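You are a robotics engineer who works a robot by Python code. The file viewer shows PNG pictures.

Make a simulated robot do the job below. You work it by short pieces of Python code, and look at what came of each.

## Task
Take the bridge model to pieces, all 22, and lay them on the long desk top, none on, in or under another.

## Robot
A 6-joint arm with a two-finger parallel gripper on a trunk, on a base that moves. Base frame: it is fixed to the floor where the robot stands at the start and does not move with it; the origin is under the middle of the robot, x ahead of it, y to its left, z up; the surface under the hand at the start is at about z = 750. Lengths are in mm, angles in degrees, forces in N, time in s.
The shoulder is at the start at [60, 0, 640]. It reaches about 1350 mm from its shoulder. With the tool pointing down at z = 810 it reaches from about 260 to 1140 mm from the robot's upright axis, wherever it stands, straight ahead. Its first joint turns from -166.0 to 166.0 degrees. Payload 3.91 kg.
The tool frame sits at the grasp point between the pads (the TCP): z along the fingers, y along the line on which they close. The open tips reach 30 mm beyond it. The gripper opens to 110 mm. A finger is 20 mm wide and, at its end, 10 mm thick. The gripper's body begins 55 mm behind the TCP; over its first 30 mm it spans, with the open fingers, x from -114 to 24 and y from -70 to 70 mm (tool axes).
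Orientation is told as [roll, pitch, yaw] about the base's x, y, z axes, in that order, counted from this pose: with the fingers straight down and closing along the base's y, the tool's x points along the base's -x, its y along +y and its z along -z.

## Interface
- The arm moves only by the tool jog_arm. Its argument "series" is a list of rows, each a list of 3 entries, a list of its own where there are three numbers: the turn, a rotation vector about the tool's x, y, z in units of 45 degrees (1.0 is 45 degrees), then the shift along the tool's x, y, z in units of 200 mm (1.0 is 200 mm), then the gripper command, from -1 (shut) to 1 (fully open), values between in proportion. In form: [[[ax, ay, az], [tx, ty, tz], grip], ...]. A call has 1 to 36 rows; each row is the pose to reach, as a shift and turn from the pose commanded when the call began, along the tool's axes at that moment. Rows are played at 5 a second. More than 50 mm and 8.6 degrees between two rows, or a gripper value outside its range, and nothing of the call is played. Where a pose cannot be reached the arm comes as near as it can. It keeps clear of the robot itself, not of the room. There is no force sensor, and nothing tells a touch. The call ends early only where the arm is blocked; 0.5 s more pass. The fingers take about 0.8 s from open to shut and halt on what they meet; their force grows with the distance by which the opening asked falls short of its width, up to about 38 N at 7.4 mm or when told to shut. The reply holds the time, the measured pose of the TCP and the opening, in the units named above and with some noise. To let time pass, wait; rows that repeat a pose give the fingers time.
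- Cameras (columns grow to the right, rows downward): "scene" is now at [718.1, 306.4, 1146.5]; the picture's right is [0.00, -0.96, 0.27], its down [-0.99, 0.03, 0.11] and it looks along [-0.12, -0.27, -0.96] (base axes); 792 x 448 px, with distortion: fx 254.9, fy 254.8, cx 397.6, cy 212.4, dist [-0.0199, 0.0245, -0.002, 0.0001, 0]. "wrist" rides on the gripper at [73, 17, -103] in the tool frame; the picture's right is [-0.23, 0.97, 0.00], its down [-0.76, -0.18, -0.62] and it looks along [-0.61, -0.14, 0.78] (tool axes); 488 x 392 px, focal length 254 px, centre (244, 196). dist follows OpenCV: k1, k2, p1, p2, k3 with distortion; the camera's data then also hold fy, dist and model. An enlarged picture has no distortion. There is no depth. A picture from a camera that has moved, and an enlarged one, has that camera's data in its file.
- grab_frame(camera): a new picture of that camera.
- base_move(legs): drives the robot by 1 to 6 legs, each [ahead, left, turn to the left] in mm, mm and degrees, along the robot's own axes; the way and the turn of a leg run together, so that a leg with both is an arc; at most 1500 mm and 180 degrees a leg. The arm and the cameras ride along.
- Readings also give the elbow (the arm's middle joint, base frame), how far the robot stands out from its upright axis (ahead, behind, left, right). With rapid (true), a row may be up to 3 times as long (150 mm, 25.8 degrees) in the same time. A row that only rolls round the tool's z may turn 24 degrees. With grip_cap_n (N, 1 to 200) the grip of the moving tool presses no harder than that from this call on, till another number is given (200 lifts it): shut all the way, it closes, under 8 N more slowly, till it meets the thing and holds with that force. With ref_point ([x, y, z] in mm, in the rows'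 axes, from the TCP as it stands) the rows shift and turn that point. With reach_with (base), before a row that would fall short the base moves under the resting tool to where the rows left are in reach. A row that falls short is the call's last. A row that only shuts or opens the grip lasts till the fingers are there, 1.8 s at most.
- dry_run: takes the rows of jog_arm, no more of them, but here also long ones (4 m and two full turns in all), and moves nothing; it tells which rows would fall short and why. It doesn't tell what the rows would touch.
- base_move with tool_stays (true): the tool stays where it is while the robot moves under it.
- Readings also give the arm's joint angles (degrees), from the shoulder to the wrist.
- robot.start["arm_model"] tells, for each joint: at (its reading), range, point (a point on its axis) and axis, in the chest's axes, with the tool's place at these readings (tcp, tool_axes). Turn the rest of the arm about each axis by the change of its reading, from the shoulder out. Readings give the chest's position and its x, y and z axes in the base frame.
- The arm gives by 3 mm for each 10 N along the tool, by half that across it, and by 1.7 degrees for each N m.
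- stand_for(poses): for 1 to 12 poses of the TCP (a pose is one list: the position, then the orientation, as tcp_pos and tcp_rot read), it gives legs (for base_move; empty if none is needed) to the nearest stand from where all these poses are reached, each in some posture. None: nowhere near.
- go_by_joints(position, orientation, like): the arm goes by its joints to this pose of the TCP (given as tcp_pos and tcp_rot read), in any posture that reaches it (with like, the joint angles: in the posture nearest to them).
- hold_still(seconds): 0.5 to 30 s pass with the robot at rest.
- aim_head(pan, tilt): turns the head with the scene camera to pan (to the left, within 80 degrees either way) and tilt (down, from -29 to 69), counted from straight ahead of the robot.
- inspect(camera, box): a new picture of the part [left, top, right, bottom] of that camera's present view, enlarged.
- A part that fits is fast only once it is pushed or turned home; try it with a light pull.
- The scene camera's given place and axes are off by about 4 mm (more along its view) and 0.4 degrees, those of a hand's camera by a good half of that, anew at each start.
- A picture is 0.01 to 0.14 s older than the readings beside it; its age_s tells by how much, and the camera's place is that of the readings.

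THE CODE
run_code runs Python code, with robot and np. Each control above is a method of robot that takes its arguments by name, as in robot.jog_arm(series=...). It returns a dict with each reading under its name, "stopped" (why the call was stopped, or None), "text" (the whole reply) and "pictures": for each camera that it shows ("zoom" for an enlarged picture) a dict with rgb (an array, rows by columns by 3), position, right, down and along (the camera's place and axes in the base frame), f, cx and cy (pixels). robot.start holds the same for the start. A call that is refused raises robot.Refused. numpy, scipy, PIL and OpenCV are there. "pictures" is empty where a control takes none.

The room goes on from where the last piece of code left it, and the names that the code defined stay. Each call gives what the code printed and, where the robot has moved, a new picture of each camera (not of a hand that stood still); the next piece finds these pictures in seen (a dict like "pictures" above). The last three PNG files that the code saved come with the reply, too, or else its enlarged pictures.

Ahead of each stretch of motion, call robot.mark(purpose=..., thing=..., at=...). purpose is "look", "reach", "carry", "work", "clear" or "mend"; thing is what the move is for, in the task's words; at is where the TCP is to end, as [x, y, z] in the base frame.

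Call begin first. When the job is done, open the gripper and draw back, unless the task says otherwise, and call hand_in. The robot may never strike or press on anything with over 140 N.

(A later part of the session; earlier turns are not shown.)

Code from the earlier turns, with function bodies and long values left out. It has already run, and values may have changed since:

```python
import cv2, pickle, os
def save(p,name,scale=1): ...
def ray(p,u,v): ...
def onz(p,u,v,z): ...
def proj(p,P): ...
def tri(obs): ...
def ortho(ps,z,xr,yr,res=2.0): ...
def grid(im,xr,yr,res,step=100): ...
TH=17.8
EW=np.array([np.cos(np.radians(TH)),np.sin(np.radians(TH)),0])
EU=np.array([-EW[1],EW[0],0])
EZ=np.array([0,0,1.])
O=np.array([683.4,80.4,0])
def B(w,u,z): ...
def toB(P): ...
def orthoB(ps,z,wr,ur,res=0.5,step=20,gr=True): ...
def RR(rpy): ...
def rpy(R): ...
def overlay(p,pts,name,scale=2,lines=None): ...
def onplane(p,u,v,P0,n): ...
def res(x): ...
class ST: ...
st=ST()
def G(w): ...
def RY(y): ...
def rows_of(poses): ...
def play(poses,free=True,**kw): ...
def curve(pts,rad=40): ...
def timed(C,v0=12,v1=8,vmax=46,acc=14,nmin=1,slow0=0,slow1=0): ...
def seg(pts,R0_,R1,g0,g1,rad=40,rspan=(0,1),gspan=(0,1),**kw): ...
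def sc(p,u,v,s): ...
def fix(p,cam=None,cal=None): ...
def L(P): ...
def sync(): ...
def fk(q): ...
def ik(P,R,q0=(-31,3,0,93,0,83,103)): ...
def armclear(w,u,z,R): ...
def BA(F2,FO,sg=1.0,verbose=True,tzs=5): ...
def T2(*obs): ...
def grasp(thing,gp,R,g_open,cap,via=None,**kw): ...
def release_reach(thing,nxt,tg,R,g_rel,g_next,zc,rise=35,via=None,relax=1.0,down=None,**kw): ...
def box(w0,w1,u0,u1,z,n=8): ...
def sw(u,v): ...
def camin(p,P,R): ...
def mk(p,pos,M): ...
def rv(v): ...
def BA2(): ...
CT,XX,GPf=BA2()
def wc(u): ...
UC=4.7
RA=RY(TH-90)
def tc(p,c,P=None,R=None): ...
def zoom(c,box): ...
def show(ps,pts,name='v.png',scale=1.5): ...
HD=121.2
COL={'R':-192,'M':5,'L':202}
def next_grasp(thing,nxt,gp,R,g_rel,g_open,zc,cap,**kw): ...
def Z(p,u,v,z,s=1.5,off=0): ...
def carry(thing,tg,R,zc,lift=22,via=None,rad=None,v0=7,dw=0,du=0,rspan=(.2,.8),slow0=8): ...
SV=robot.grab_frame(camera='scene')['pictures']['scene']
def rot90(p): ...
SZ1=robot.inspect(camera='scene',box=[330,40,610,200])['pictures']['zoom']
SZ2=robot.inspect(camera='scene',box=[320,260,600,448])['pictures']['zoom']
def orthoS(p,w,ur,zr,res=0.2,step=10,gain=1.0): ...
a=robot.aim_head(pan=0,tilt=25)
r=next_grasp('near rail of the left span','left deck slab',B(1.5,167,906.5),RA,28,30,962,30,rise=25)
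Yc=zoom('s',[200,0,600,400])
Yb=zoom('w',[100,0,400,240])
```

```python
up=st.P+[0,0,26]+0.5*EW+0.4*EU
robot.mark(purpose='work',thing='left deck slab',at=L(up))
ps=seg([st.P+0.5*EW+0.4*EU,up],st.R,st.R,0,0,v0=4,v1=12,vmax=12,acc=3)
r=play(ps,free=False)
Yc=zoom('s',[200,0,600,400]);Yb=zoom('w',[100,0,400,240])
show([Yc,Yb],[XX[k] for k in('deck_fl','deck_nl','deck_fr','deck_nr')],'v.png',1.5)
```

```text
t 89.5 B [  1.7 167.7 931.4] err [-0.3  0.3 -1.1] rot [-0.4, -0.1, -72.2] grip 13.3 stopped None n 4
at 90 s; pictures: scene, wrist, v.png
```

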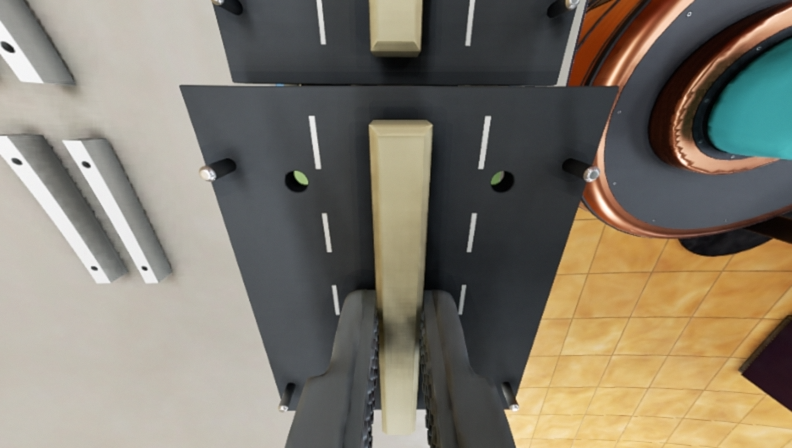

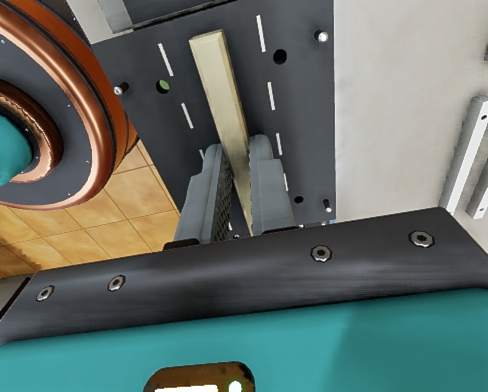

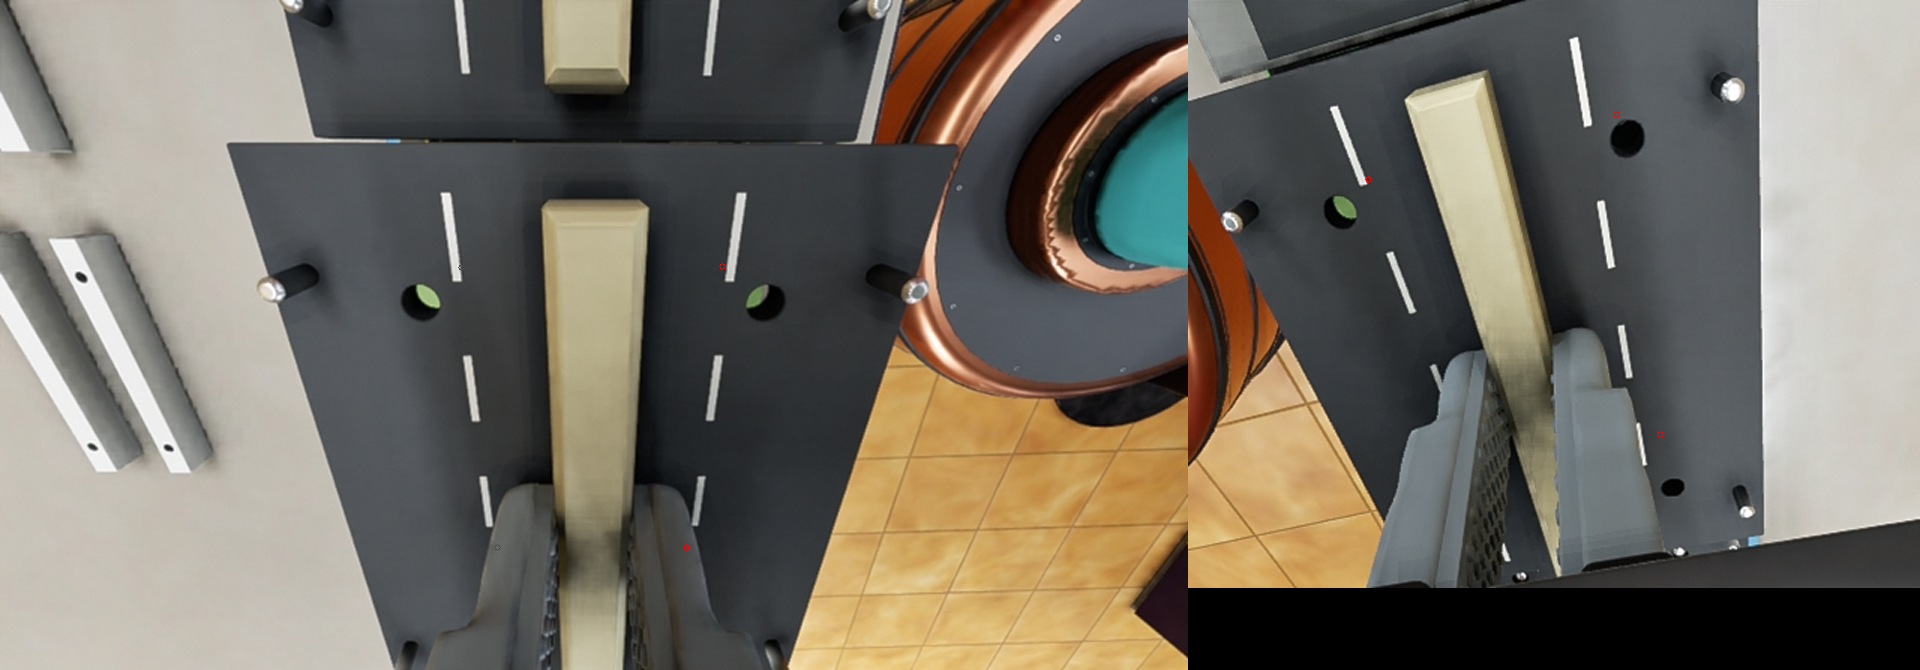

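```python
st.R=rv([-0.25,0,0])@st.R
HDK=113.4
r=carry('left deck slab',B(380,COL['L'],906.5-HDK),RA,955,lift=2,v0=14,slow0=0)
assert 12<r['grip_width']<15
Ya=zoom('s',[100,0,700,400]);save(Ya,'a.png')
r=next_grasp('left deck slab','middle deck slab',B(2.0,UC,906.5),RA,30,30,962,30,rise=25)
Yc=zoom('s',[200,0,600,400]);Yb=zoom('w',[100,0,400,240])
show([Yc,Yb],[B(1.5+a,UC+b,872) for a in(-30,30) for b in(-63,63)],'v.png',1.2)
```

```text
t 92.9 B [379.8 203.9 793. ] err [-0.2  1.9 -0.1] rot [-0.3, 0.3, -72.0] grip 13.3 stopped None n 15
t 93.4 B [379.9 203.3 793.2] err [-0.1  1.3 -0.9] rot [-0.3, 0.3, -72.0] grip 30.3 stopped None n 1
t 97.7 B [  0.8   3.8 905.6] err [-1.2 -0.9 -0.9] rot [-0.3, 0.4, -72.1] grip 13.5 stopped None n 17
at 98 s; pictures: scene, wrist, a.png, v.png
```

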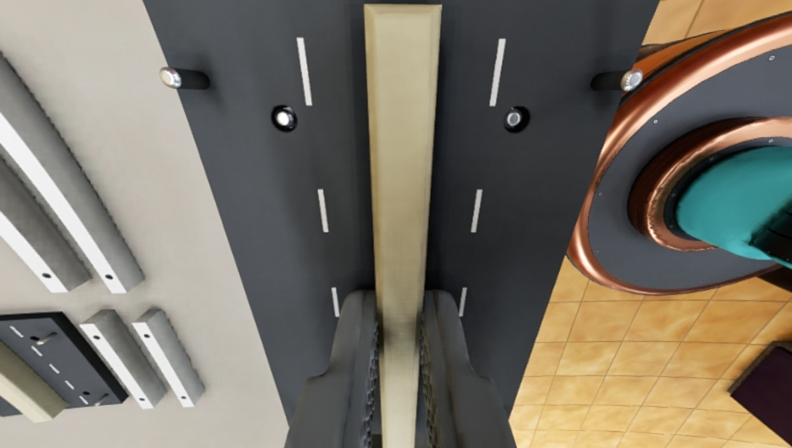

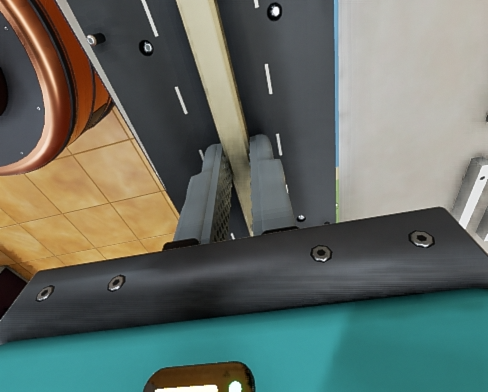

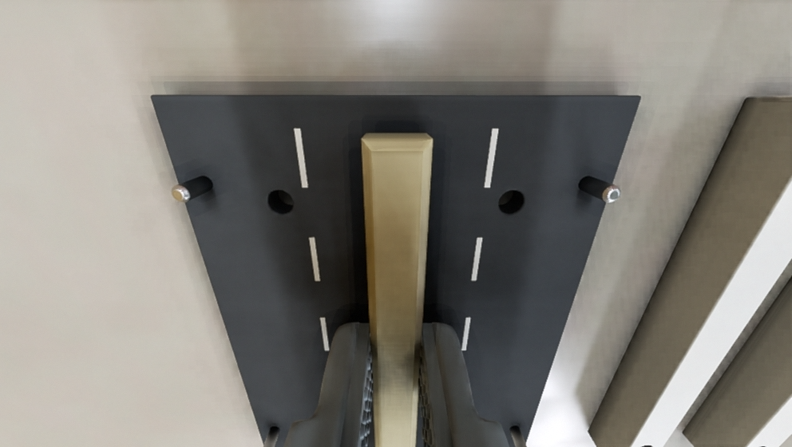

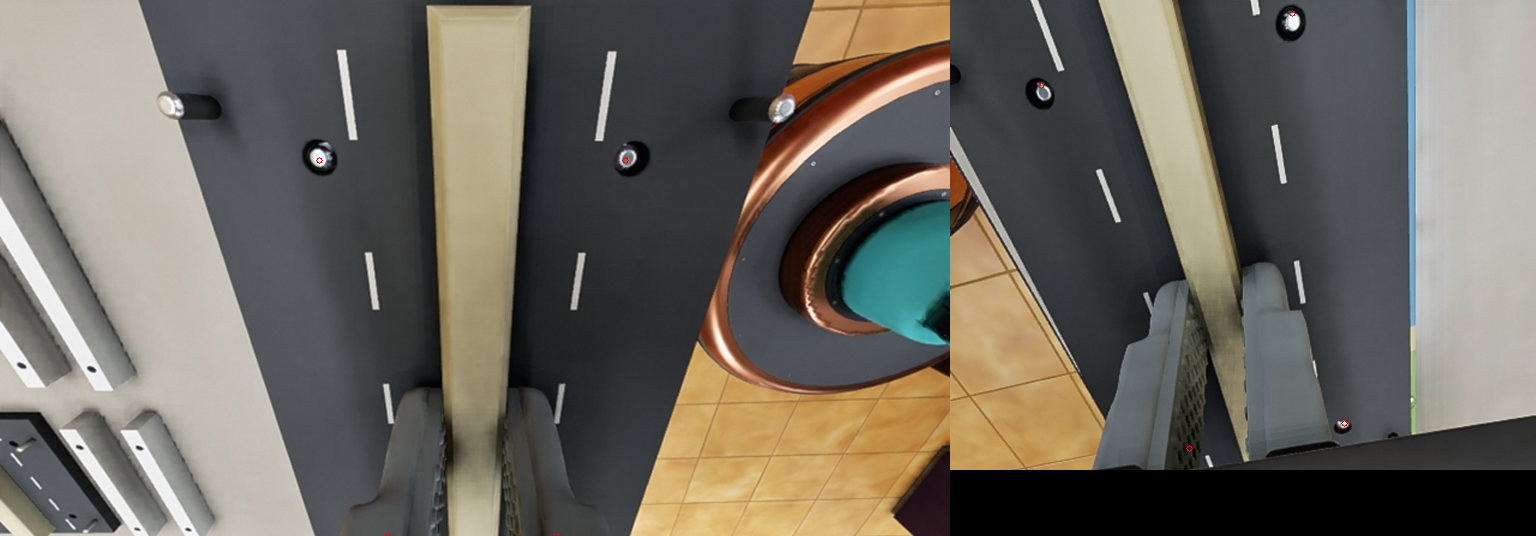

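```python
st.R=rv([-0.1,0.15,0])@st.R
r=carry('middle deck slab',B(380,COL['M'],906.5-HDK),RA,958,lift=18,v0=5)
assert 12<r['grip_width']<15
Ya=zoom('s',[100,0,700,400]);save(Ya,'a.png')
r=next_grasp('middle deck slab','right deck slab',B(2.2,-157.7,906.5),RA,30,30,962,30,rise=25)
Yc=zoom('s',[200,0,600,400]);Yb=zoom('w',[100,0,400,240])
show([Yc,Yb],[XX[k] for k in('deckR_f','deckR_n','deckR_f1','deckR_n1')],'v.png',1.2)
```

```text
t 101.5 B [379.6   9.  790.2] err [-0.4  4.  -2.9] rot [-0.1, 0.4, -72.1] grip 13.5 stopped None n 17
t 102.4 B [379.    7.  792.4] err [-1.   2.  -1.7] rot [-0.1, 0.2, -72.1] grip 30.4 stopped None n 1
t 106.8 B [  -0.3 -157.   902.4] err [-2.5  0.7 -4.1] rot [0.2, 0.4, -72.1] grip 13.3 stopped None n 16
at 107 s; pictures: scene, wrist, a.png, v.png
```

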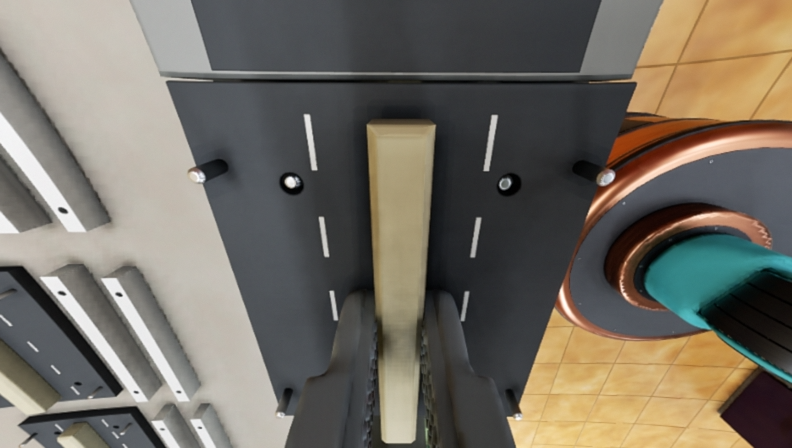

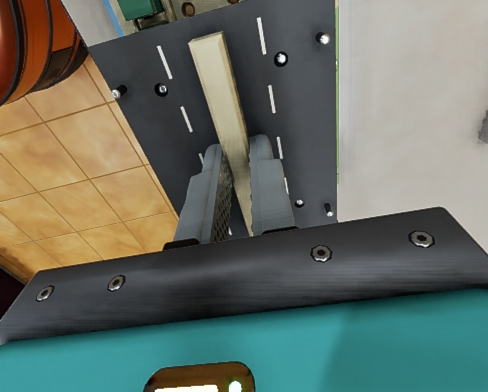

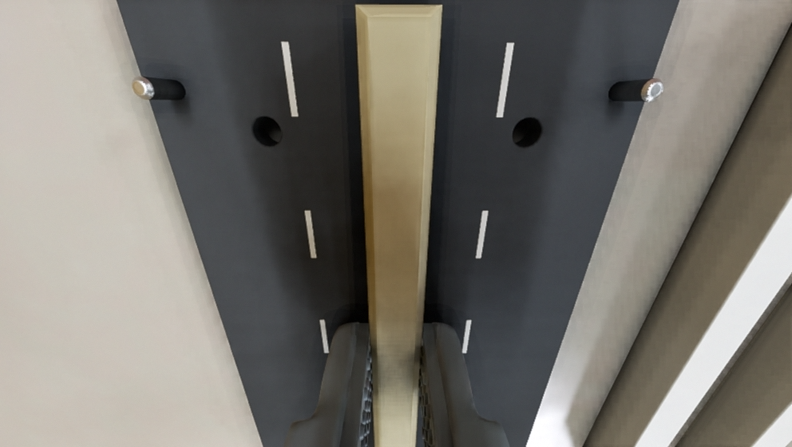

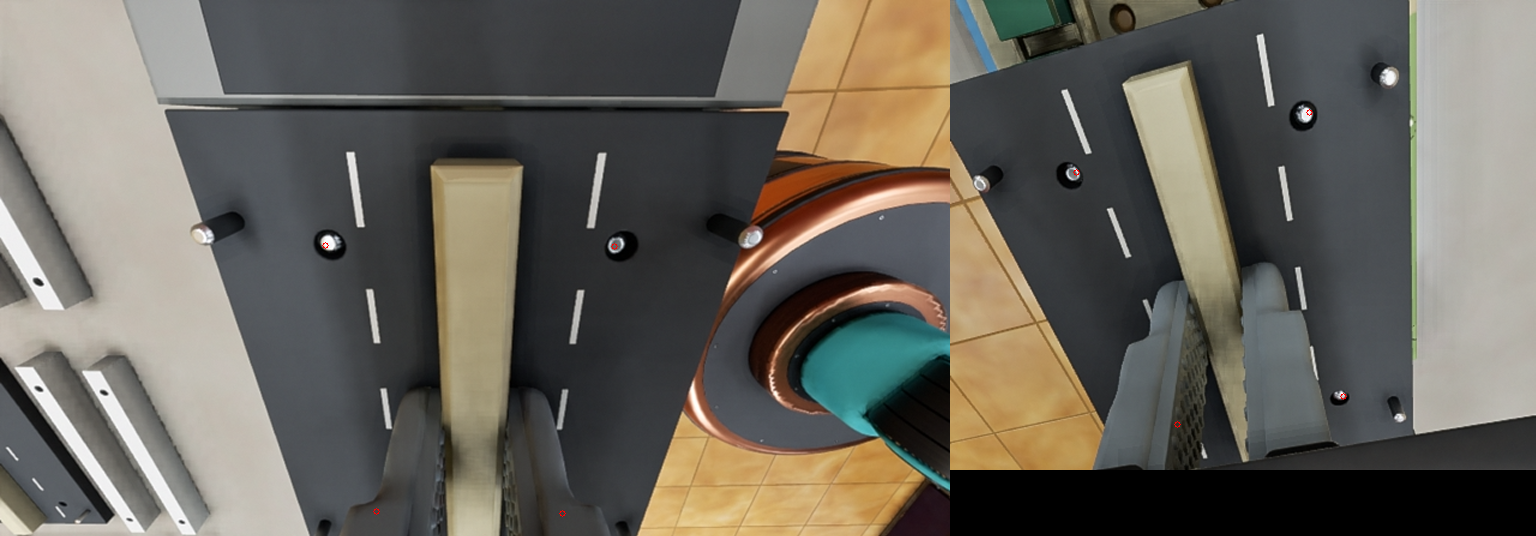

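```python
st.R=rv(0.55*EW)@st.R; st.P=st.P+(-2.2*EW+0.7*EU-3.7*EZ)
RA=rv(0.25*EW)@RY(TH-90)
r=carry('right deck slab',B(380,COL['R'],st.P[2]-HDK),RA,958,lift=18,v0=5,dw=1.0)
assert 12<r['grip_width']<15
Ya=zoom('s',[100,0,700,400]);save(Ya,'a.png')
ps=release_reach('right deck slab','far girder of the right span',B(31.5,-157.7,925),RA,30,34,955,rise=25,acc=12)
r=play(ps,free=False)
Yc=zoom('s',[250,40,650,448]);Yb=zoom('w',[50,0,350,260])
save(Yc,'c.png',2);save(Yb,'b.png',2.5)
```

```text
t 110.9 B [ 382.5 -191.9  788.7] err [ 2.5  0.1 -0.7] rot [0.0, 0.0, -72.1] grip 13.3 stopped None n 17
t 112.0 B [ 381.3 -191.8  790.4] err [1.3 0.2 0. ] rot [-0.1, 0.0, -72.1] grip 30.1 stopped None n 1
t 115.1 B [  34.8 -157.7  927. ] err [3.3 0.  2. ] rot [0.1, 0.1, -72.1] grip 33.6 stopped None n 13
at 115 s; pictures: scene, wrist, a.png, c.png, b.png
```

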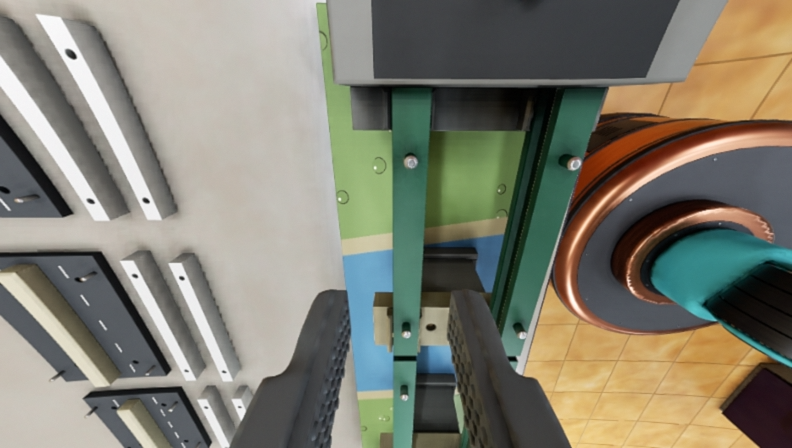

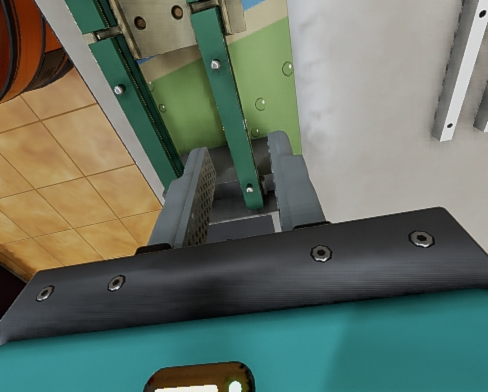

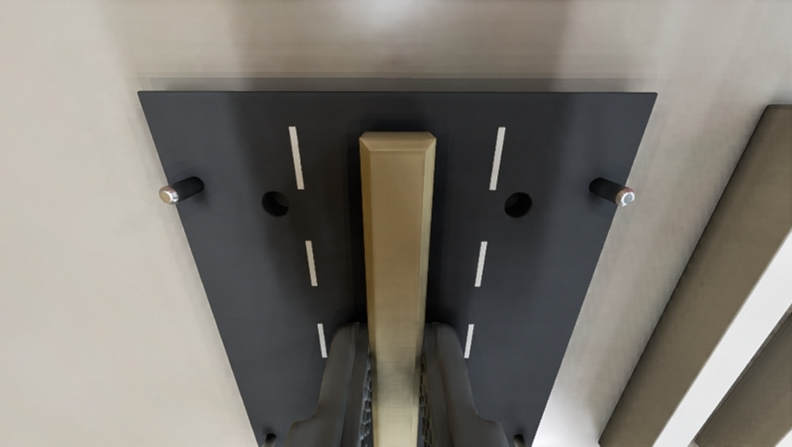

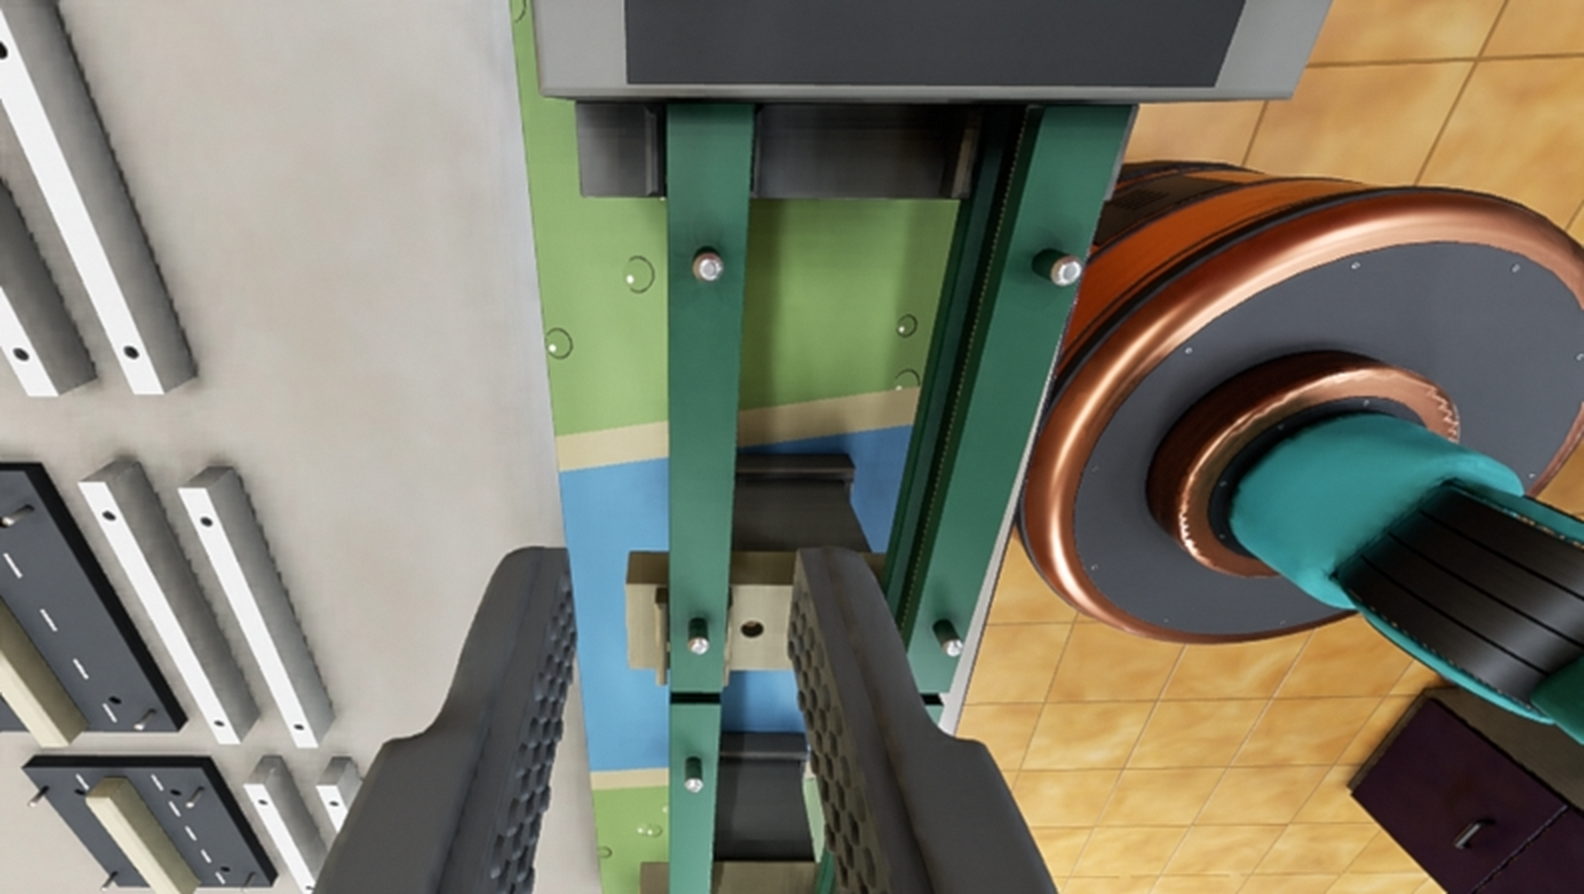

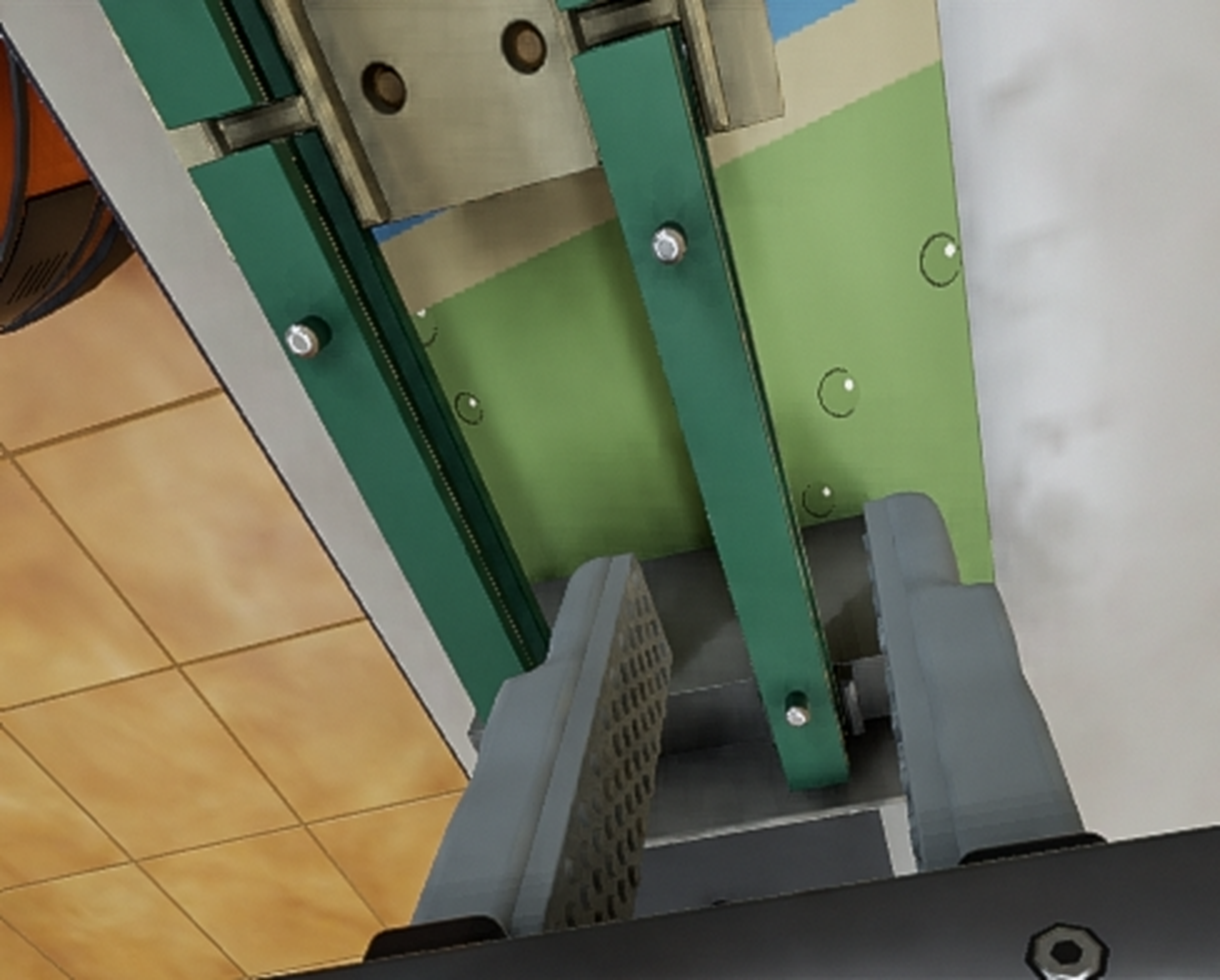

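```python
def T(a,b,sa=2,sb=2.5):
    X,e=tri([sc(Yc,*a,sa),sc(Yb,*b,sb)]);return toB(X),e
print('pin1',T((708,267),(796,716)),'pin2',T((699,644),(666,246)),'pin near',T((953,647),(299,341)))
print('end',T((670,690),(670,28)),T((720,691),(574,58)))
print('cap hole',T((752,629),(524,46)))
print('cap corner',T((627,583),(784,116)))
for q in [(667,106),(753,106),(668,400),(738,400)]: print(Z(Yc,*q,865.5,2))
print(Z(Yb,524,46,843.5,2.5),Z(Yb,383,88,843.5,2.5),Z(Yb,784,116,843.5,2.5),Z(Yb,490,195,843.5,2.5))
```

```text
pin1 (array([  30.7, -203.5,  872. ]), [0.2, 0.2]) pin2 (array([  30.9, -113.5,  872. ]), [0.2, 0.2]) pin near (array([ -29. , -113.2,  872.3]), [0.2, 0.2])
end (array([ 38.3, -88.8, 866. ]), [0.1, 0.1]) (array([ 24.7, -89. , 866.4]), [0.2, 0.2])
cap hole (array([ 13.7, -86.1, 844.2]), [0.2, 0.2])
cap corner (array([  51. , -104.4,  844.1]), [0.0, 0.0])
[  37.8 -227.9  865.5]
[  24.1 -227.9  865.5]
[  38.1 -175.   865.5]
[  24.1 -175.   865.5]
[ 13.3 -86.1 843.5] [-10.8 -86.  843.5] [  51.  -104.4  843.5] [  -0.3 -104.   843.5]
at 115 s; pictures: none, as the robot has not moved
```

```python
st.P=st.P+(3.0*EW+1.3*EZ)
HG=92.0
r=grasp('far girder of the right span',B(31.0,-158.3,876.5),RA,30,25)
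assert 11.5<r['grip_width']<15
Yc=zoom('s',[290,0,510,400]);Yb=zoom('w',[150,0,350,240])
show([Yc,Yb],box(23,37,-228,-89,865.7),'v0.png',1)
zg=(st.P[2]+st.mP[2])/2
r=carry('far girder of the right span',B(202,COL['R'],zg-HG),RA,935,lift=22)
assert 11.5<r['grip_width']<15
Ya=zoom('s',[200,0,600,400]);save(Ya,'a.png')
r=next_grasp('far girder of the right span','near girder of the right span',B(-28.8,-158,876.5),RA,27,30,940,25,rise=30)
Yc=zoom('s',[290,0,510,400]);Yb=zoom('w',[150,0,350,240])
show([Yc,Yb],box(-37,-23,-228,-89,865.7),'v.png',1)
```

```text
t 117.6 B [  30.4 -157.3  877.6] err [-0.6  1.   1.1] rot [-0.1, 0.3, -72.0] grip 13.0 stopped None n 4
t 120.6 B [ 199.4 -193.3  784.1] err [-2.6 -1.3 -0.9] rot [-0.2, 0.3, -72.0] grip 13.0 stopped None n 12
t 121.3 B [ 199.4 -193.6  784.9] err [-2.6 -1.6 -1.1] rot [0.3, 0.2, -72.1] grip 27.0 stopped None n 1
t 125.1 B [ -32.7 -158.   875.1] err [-3.9  0.  -1.4] rot [0.4, 0.1, -71.6] grip 13.1 stopped None n 12
at 125 s; pictures: scene, wrist, v0.png, a.png, v.png
```

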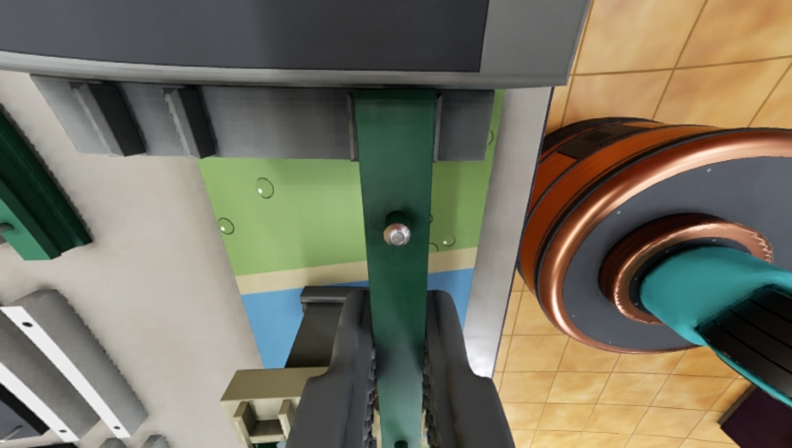

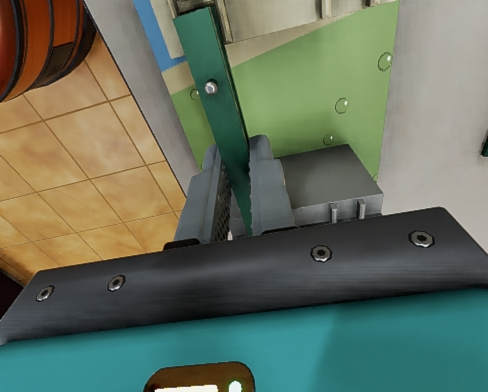

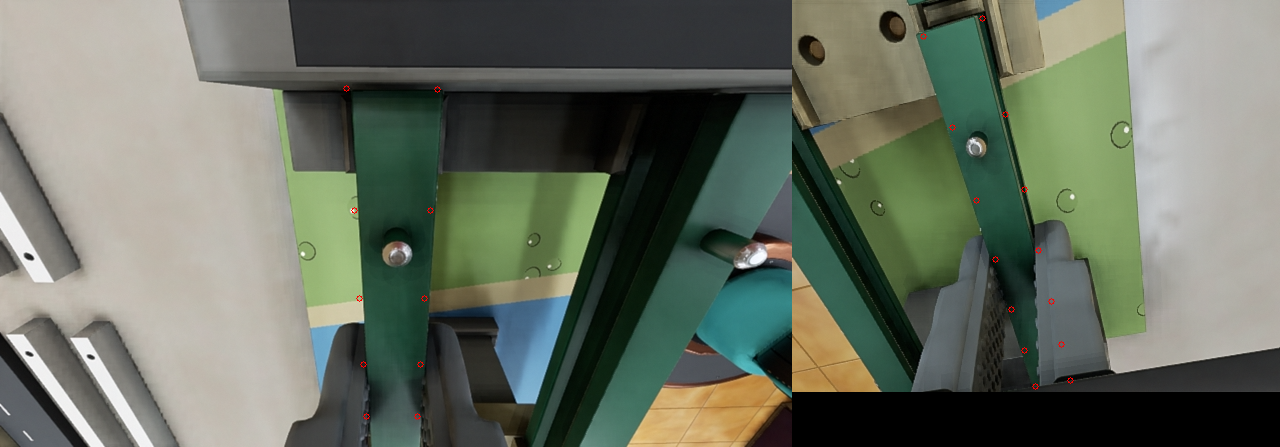

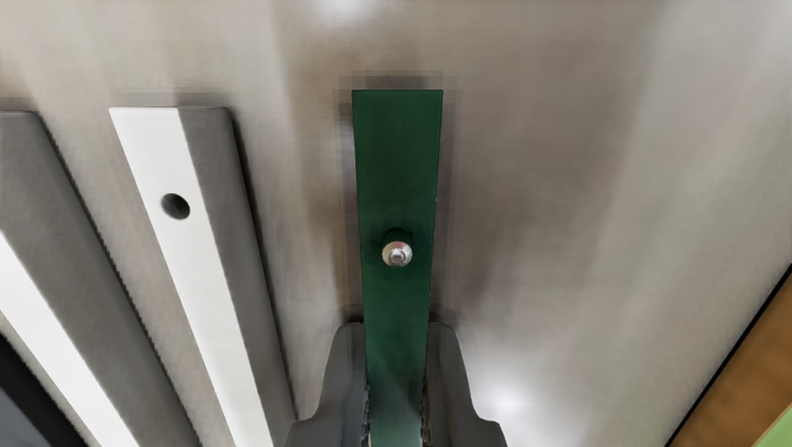

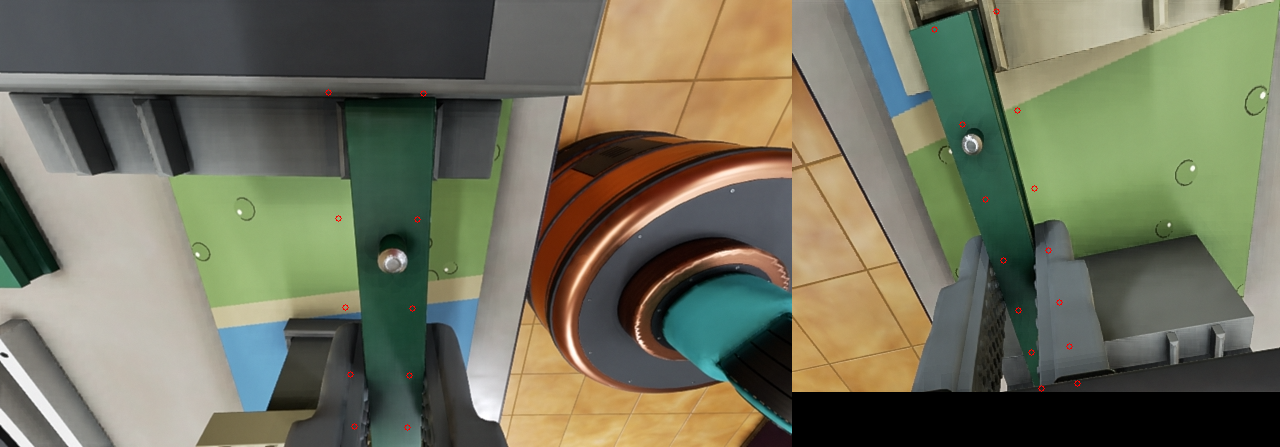

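```python
print('ledge corners',Z(Yc,44,173,844,1),Z(Yc,492,177,844,1))
print('road corner',Z(Yc,485,78,873.4,1))
print('base far edge',Z(Yc,175,190,768.6,1),Z(Yc,215,330,768.6,1),Z(Yb,1272-792,10,768.6,1),Z(Yb,1246-792,280,768.6,1))
print('base near edge',Z(Yc,510,110,768.6,1),Z(Yc,478,320,768.6,1),Z(Yb,850-792,10,768.6,1))
print('pins',Z(Yc,393,261,872,1),Z(Yb,971-792,145,872,1))
print('cap corner far',Z(Yc,198,446,844,1))
```

```text
ledge corners [  54.3 -210.3  844. ] [ -55.1 -210.7  844. ]
road corner [ -42.3 -229.5  873.4]
base far edge [  83.9 -184.3  768.6] [ 87.5 -88.3 768.6] [  81.8 -115.2  768.6] [  84.8 -248.7  768.6]
base near edge [ -84.1 -224.3  768.6] [ -86.3 -100.1  768.6] [-84.  -77.7 768.6]
pins [ -31.4 -203.1  872. ] [ -33.8 -112.6  872. ]
cap corner far [ 48.3 -97.7 844. ]
at 125 s; pictures: none, as the robot has not moved
```

```python
st.P=st.P+(-2.6*EW-0.8*EZ)
def next_open(thing,nxt,gp,R,g_rel,g_open,zc,**kw):
    ps=release_reach(thing,nxt,gp,R,g_rel,g_open,zc,down=max(5,zc-gp[2]-30),v1=6,acc=12,**kw)
    return play(ps,free=False)
def shut(gp,cap,axis=EW):
    """centre across the piece by the reading, in the row that shuts"""
    e=st.mP-st.P
    st.P=st.P+e*0.7
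    p=st.P+axis*((gp-st.P)@axis)
    return play([(p,st.R,0)],free=False,grip_cap_n=cap)
zg=st.mP[2]
r=carry('near girder of the right span',B(160,COL['R'],(zg+st.P[2])/2-HG),RA,935,lift=22,dw=2.4)
assert 11.5<r['grip_width']<15
Ya=zoom('s',[200,0,600,400]);save(Ya,'a.png')
gp=B(31.3,UC,876.5)
r=next_open('near girder of the right span','far girder of the middle span',gp,RA,27,30,940,rise=30)
Yc=zoom('s',[250,0,650,448]);Yb=zoom('w',[50,0,350,260])
show([Yc,Yb],box(23,37,UC-88,UC+88,865.7),'v.png',1.5)
```

```text
t 128.1 B [ 161.1 -192.7  783.3] err [ 1.1 -0.7 -0.1] rot [0.2, 0.1, -72.3] grip 13.0 stopped None n 13
t 128.9 B [ 161.1 -192.8  785.1] err [ 1.1 -0.8  0.7] rot [0.1, 0.1, -72.3] grip 27.0 stopped None n 1
t 131.4 B [ 32.8   4.7 874.9] err [ 1.5 -0.  -1.6] rot [-0.2, 0.1, -72.2] grip 29.8 stopped None n 11
at 131 s; pictures: scene, wrist, a.png, v.png
```

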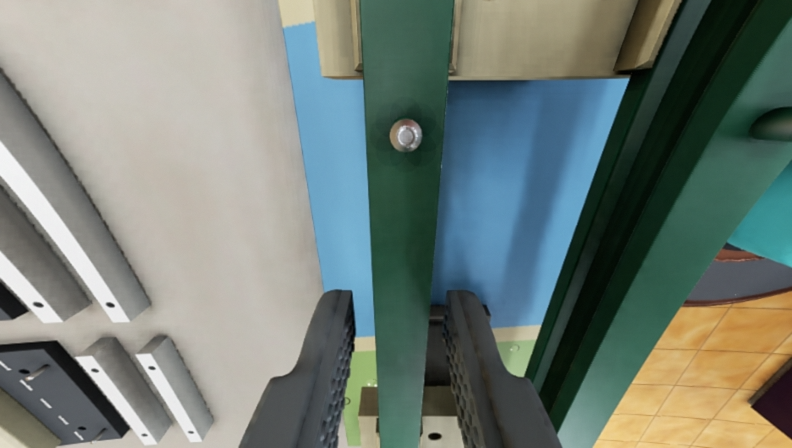

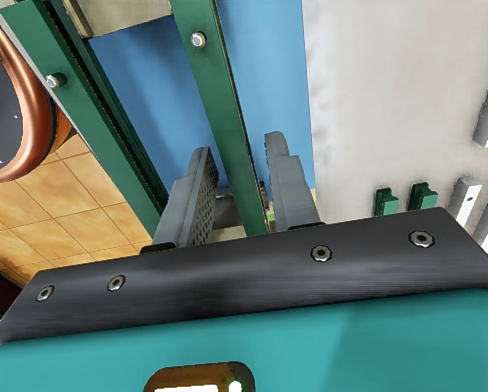

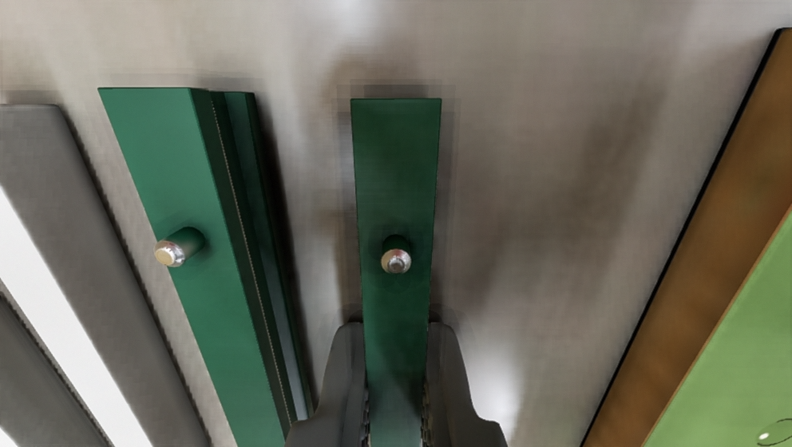

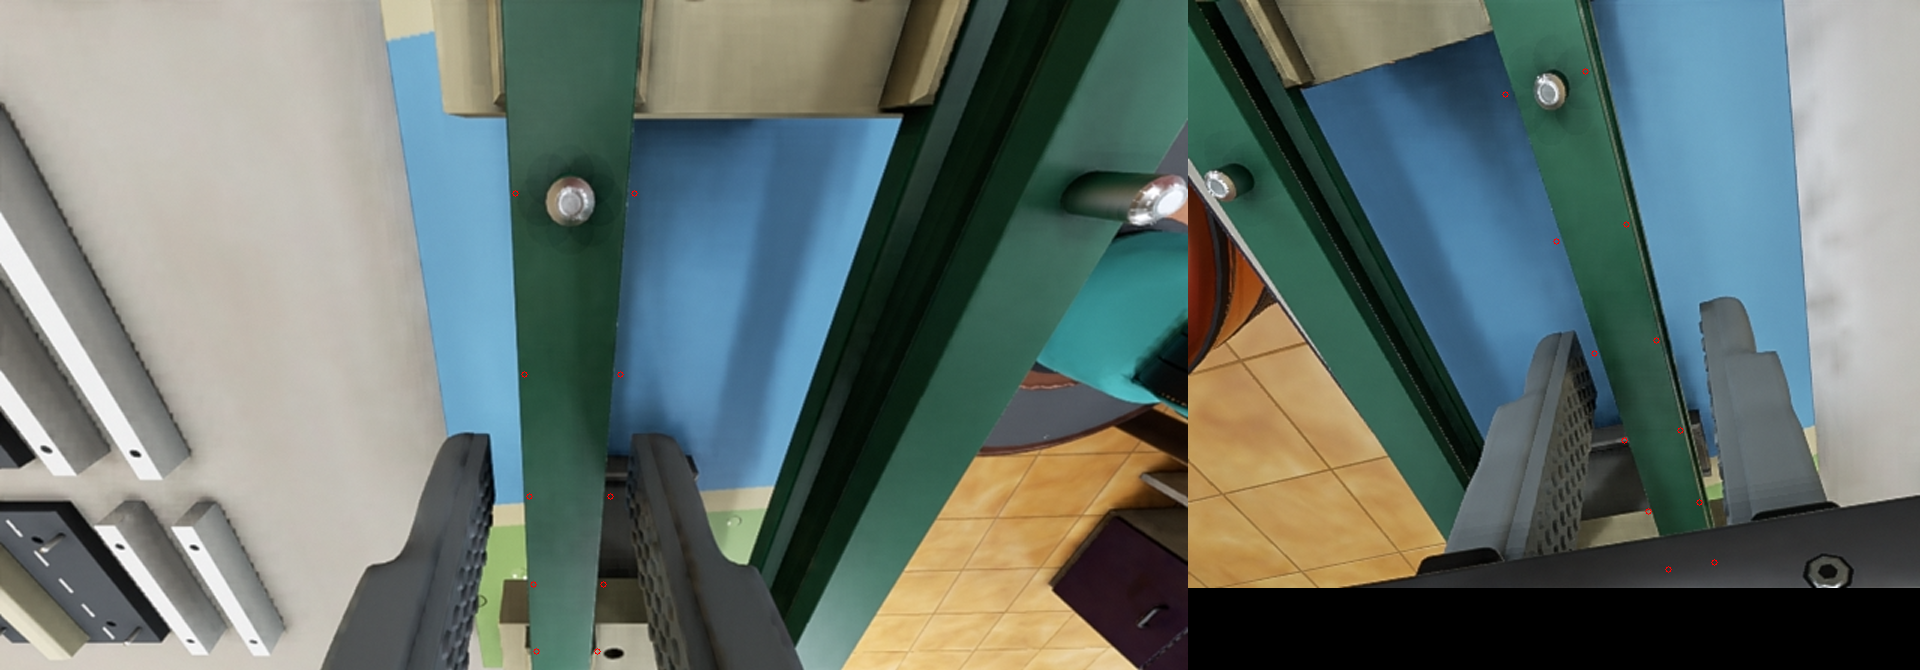

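```python
def girder_w(p,uc):
    ws=np.arange(-14,14,0.1)+toB(st.mP)[0];out=[]
    for du in (-38,-32,-26):
        uv=proj(p,np.array([B(w,uc+du,865.7) for w in ws]))
        c=cv2.remap(p['rgb'],uv[None,:,0].astype('f4'),uv[None,:,1].astype('f4'),cv2.INTER_LINEAR)[0].astype(float)
        m=(c[:,1]>1.45*c[:,0])&(c[:,1]>1.12*c[:,2])
        i=np.where(m)[0];out.append((ws[i[0]],ws[i[-1]]))
    o=np.median(out,0);print('edges',o,'hand',toB(st.mP)[0]);return o.mean(),o[1]-o[0]
def shut_at(dw,cap,du=0):
    return play([(st.P+dw*EW+du*EU,st.R,0)],free=False,grip_cap_n=cap)
w,wd=girder_w(Yc,UC);assert 12.5<wd<15.5
r=shut_at(w-toB(st.mP)[0],25)
assert 11.5<r['grip_width']<15
r=carry('far girder of the middle span',B(202,COL['M'],(st.P[2]+st.mP[2])/2-HG),RA,935,lift=22)
assert 11.5<r['grip_width']<15
gp=B(-28.8,UC,877)
r=next_open('far girder of the middle span','near girder of the middle span',gp,RA,27,30,940,rise=30)
Yc=zoom('s',[250,0,650,448]);Yb=zoom('w',[50,0,350,260])
show([Yc,Yb],box(-37,-23,UC-88,UC+88,865.7),'v.png',1)
w,wd=girder_w(Yc,UC)
```

```text
edges [25.8 39. ] hand 32.80603782568083
t 132.6 B [ 31.3   5.5 875. ] err [ 0.4  0.8 -1.5] rot [-0.1, 0.1, -72.2] grip 13.0 stopped None n 1
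t 135.5 B [203.6   5.6 784.3] err [1.6 0.6 0.5] rot [-0.2, 0.1, -72.2] grip 13.0 stopped None n 12
t 136.2 B [203.    4.9 784.4] err [ 1.  -0.1 -0.4] rot [-0.3, 0.0, -72.1] grip 27.1 stopped None n 1
t 139.1 B [-26.1   4.9 877.6] err [2.7 0.2 0.6] rot [0.2, 0.1, -72.3] grip 29.6 stopped None n 11
edges [-35.1 -21.9] hand -26.145010474770693
at 139 s; pictures: scene, wrist, v.png
```

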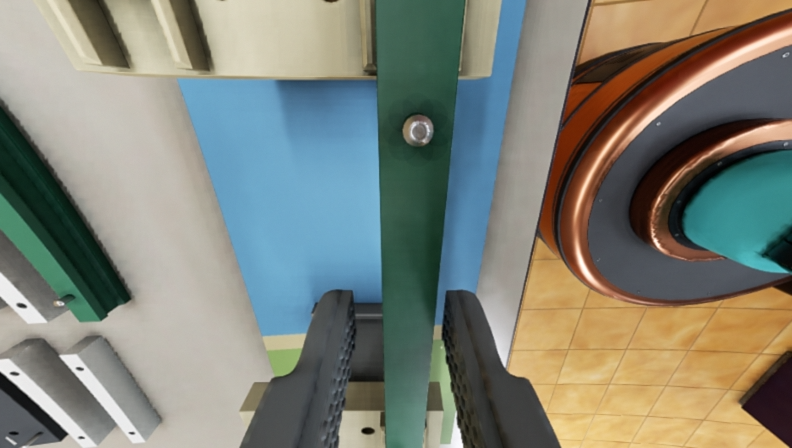

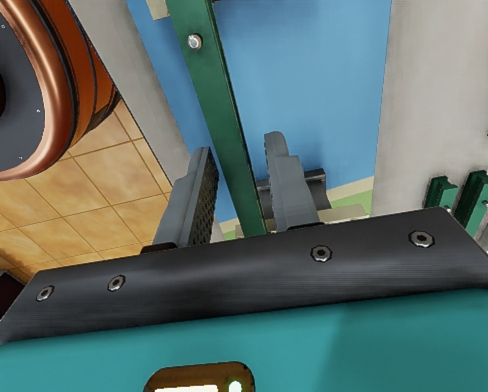

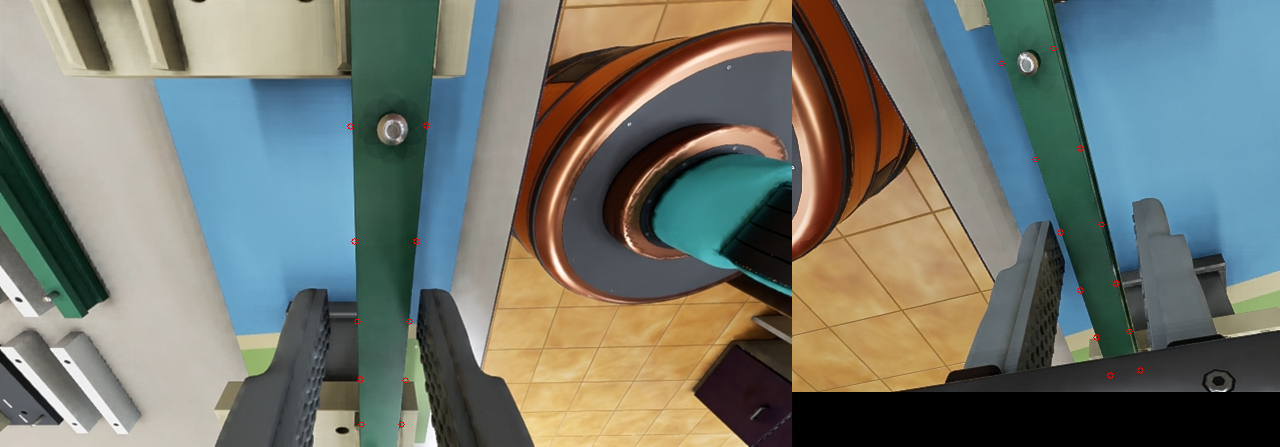

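```python
r=shut_at(w-toB(st.mP)[0],25)
assert 11.5<r['grip_width']<15
st.P=st.P+1.2*EW
r=carry('near girder of the middle span',B(160,COL['M'],(st.P[2]+st.mP[2])/2-HG),RA,935,lift=22)
assert 11.5<r['grip_width']<15
r=next_open('near girder of the middle span','far girder of the left span',B(31.8,167.5,877),RA,27,30,940,rise=30)
Yc=zoom('s',[250,0,650,448]);Yb=zoom('w',[50,0,350,260])
show([Yc,Yb],box(23,37,98,237,865.7),'v0.png',1)
w,wd=girder_w(Yc,167.5);assert 12.5<wd<15.5 and abs(w-31.8)<2.5
r=shut_at(w-toB(st.mP)[0],25)
assert 11.5<r['grip_width']<15
r=carry('far girder of the left span',B(202,COL['L'],(st.P[2]+st.mP[2])/2-HG),RA,935,lift=22)
assert 11.5<r['grip_width']<15
r=next_open('far girder of the left span','near girder of the left span',B(-28.5,167.5,877),RA,27,30,940,rise=30)
Yc=zoom('s',[150,0,650,448]);Yb=zoom('w',[50,0,420,260])
show([Yc,Yb],box(-37,-23,98,237,865.7),'v.png',1.5)
w,wd=girder_w(Yc,167.5)
```

```text
t 140.1 B [-29.4   5.7 876.1] err [ 1.8  1.  -0.9] rot [0.1, 0.1, -72.3] grip 12.9 stopped None n 1
t 142.9 B [161.1   4.5 783.2] err [ 1.1 -0.5 -1.3] rot [-0.2, -0.1, -72.3] grip 12.8 stopped None n 12
t 143.6 B [160.2   5.1 785.6] err [0.2 0.1 0.1] rot [-0.2, -0.1, -72.3] grip 26.9 stopped None n 1
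t 146.8 B [ 32.  167.7 878.2] err [0.2 0.2 1.2] rot [0.0, 0.3, -72.3] grip 29.7 stopped None n 11
edges [25.1 39.1] hand 32.011062822209965
t 147.9 B [ 32.2 167.4 878. ] err [ 0.3 -0.1  1. ] rot [0.3, 0.2, -72.2] grip 12.9 stopped None n 1
t 150.6 B [202.  202.2 785.7] err [-0.   0.2  0.2] rot [0.1, 0.1, -72.2] grip 12.9 stopped None n 12
t 151.3 B [201.3 202.6 786. ] err [-0.7  0.6 -0.5] rot [0.1, 0.0, -72.2] grip 27.1 stopped None n 1
t 154.0 B [-29.5 169.3 874.7] err [-1.   1.8 -2.3] rot [-0.1, 0.0, -72.4] grip 29.9 stopped None n 11
edges [-34.9 -21.5] hand -29.548313064712175
at 154 s; pictures: scene, wrist, v0.png, v.png
```

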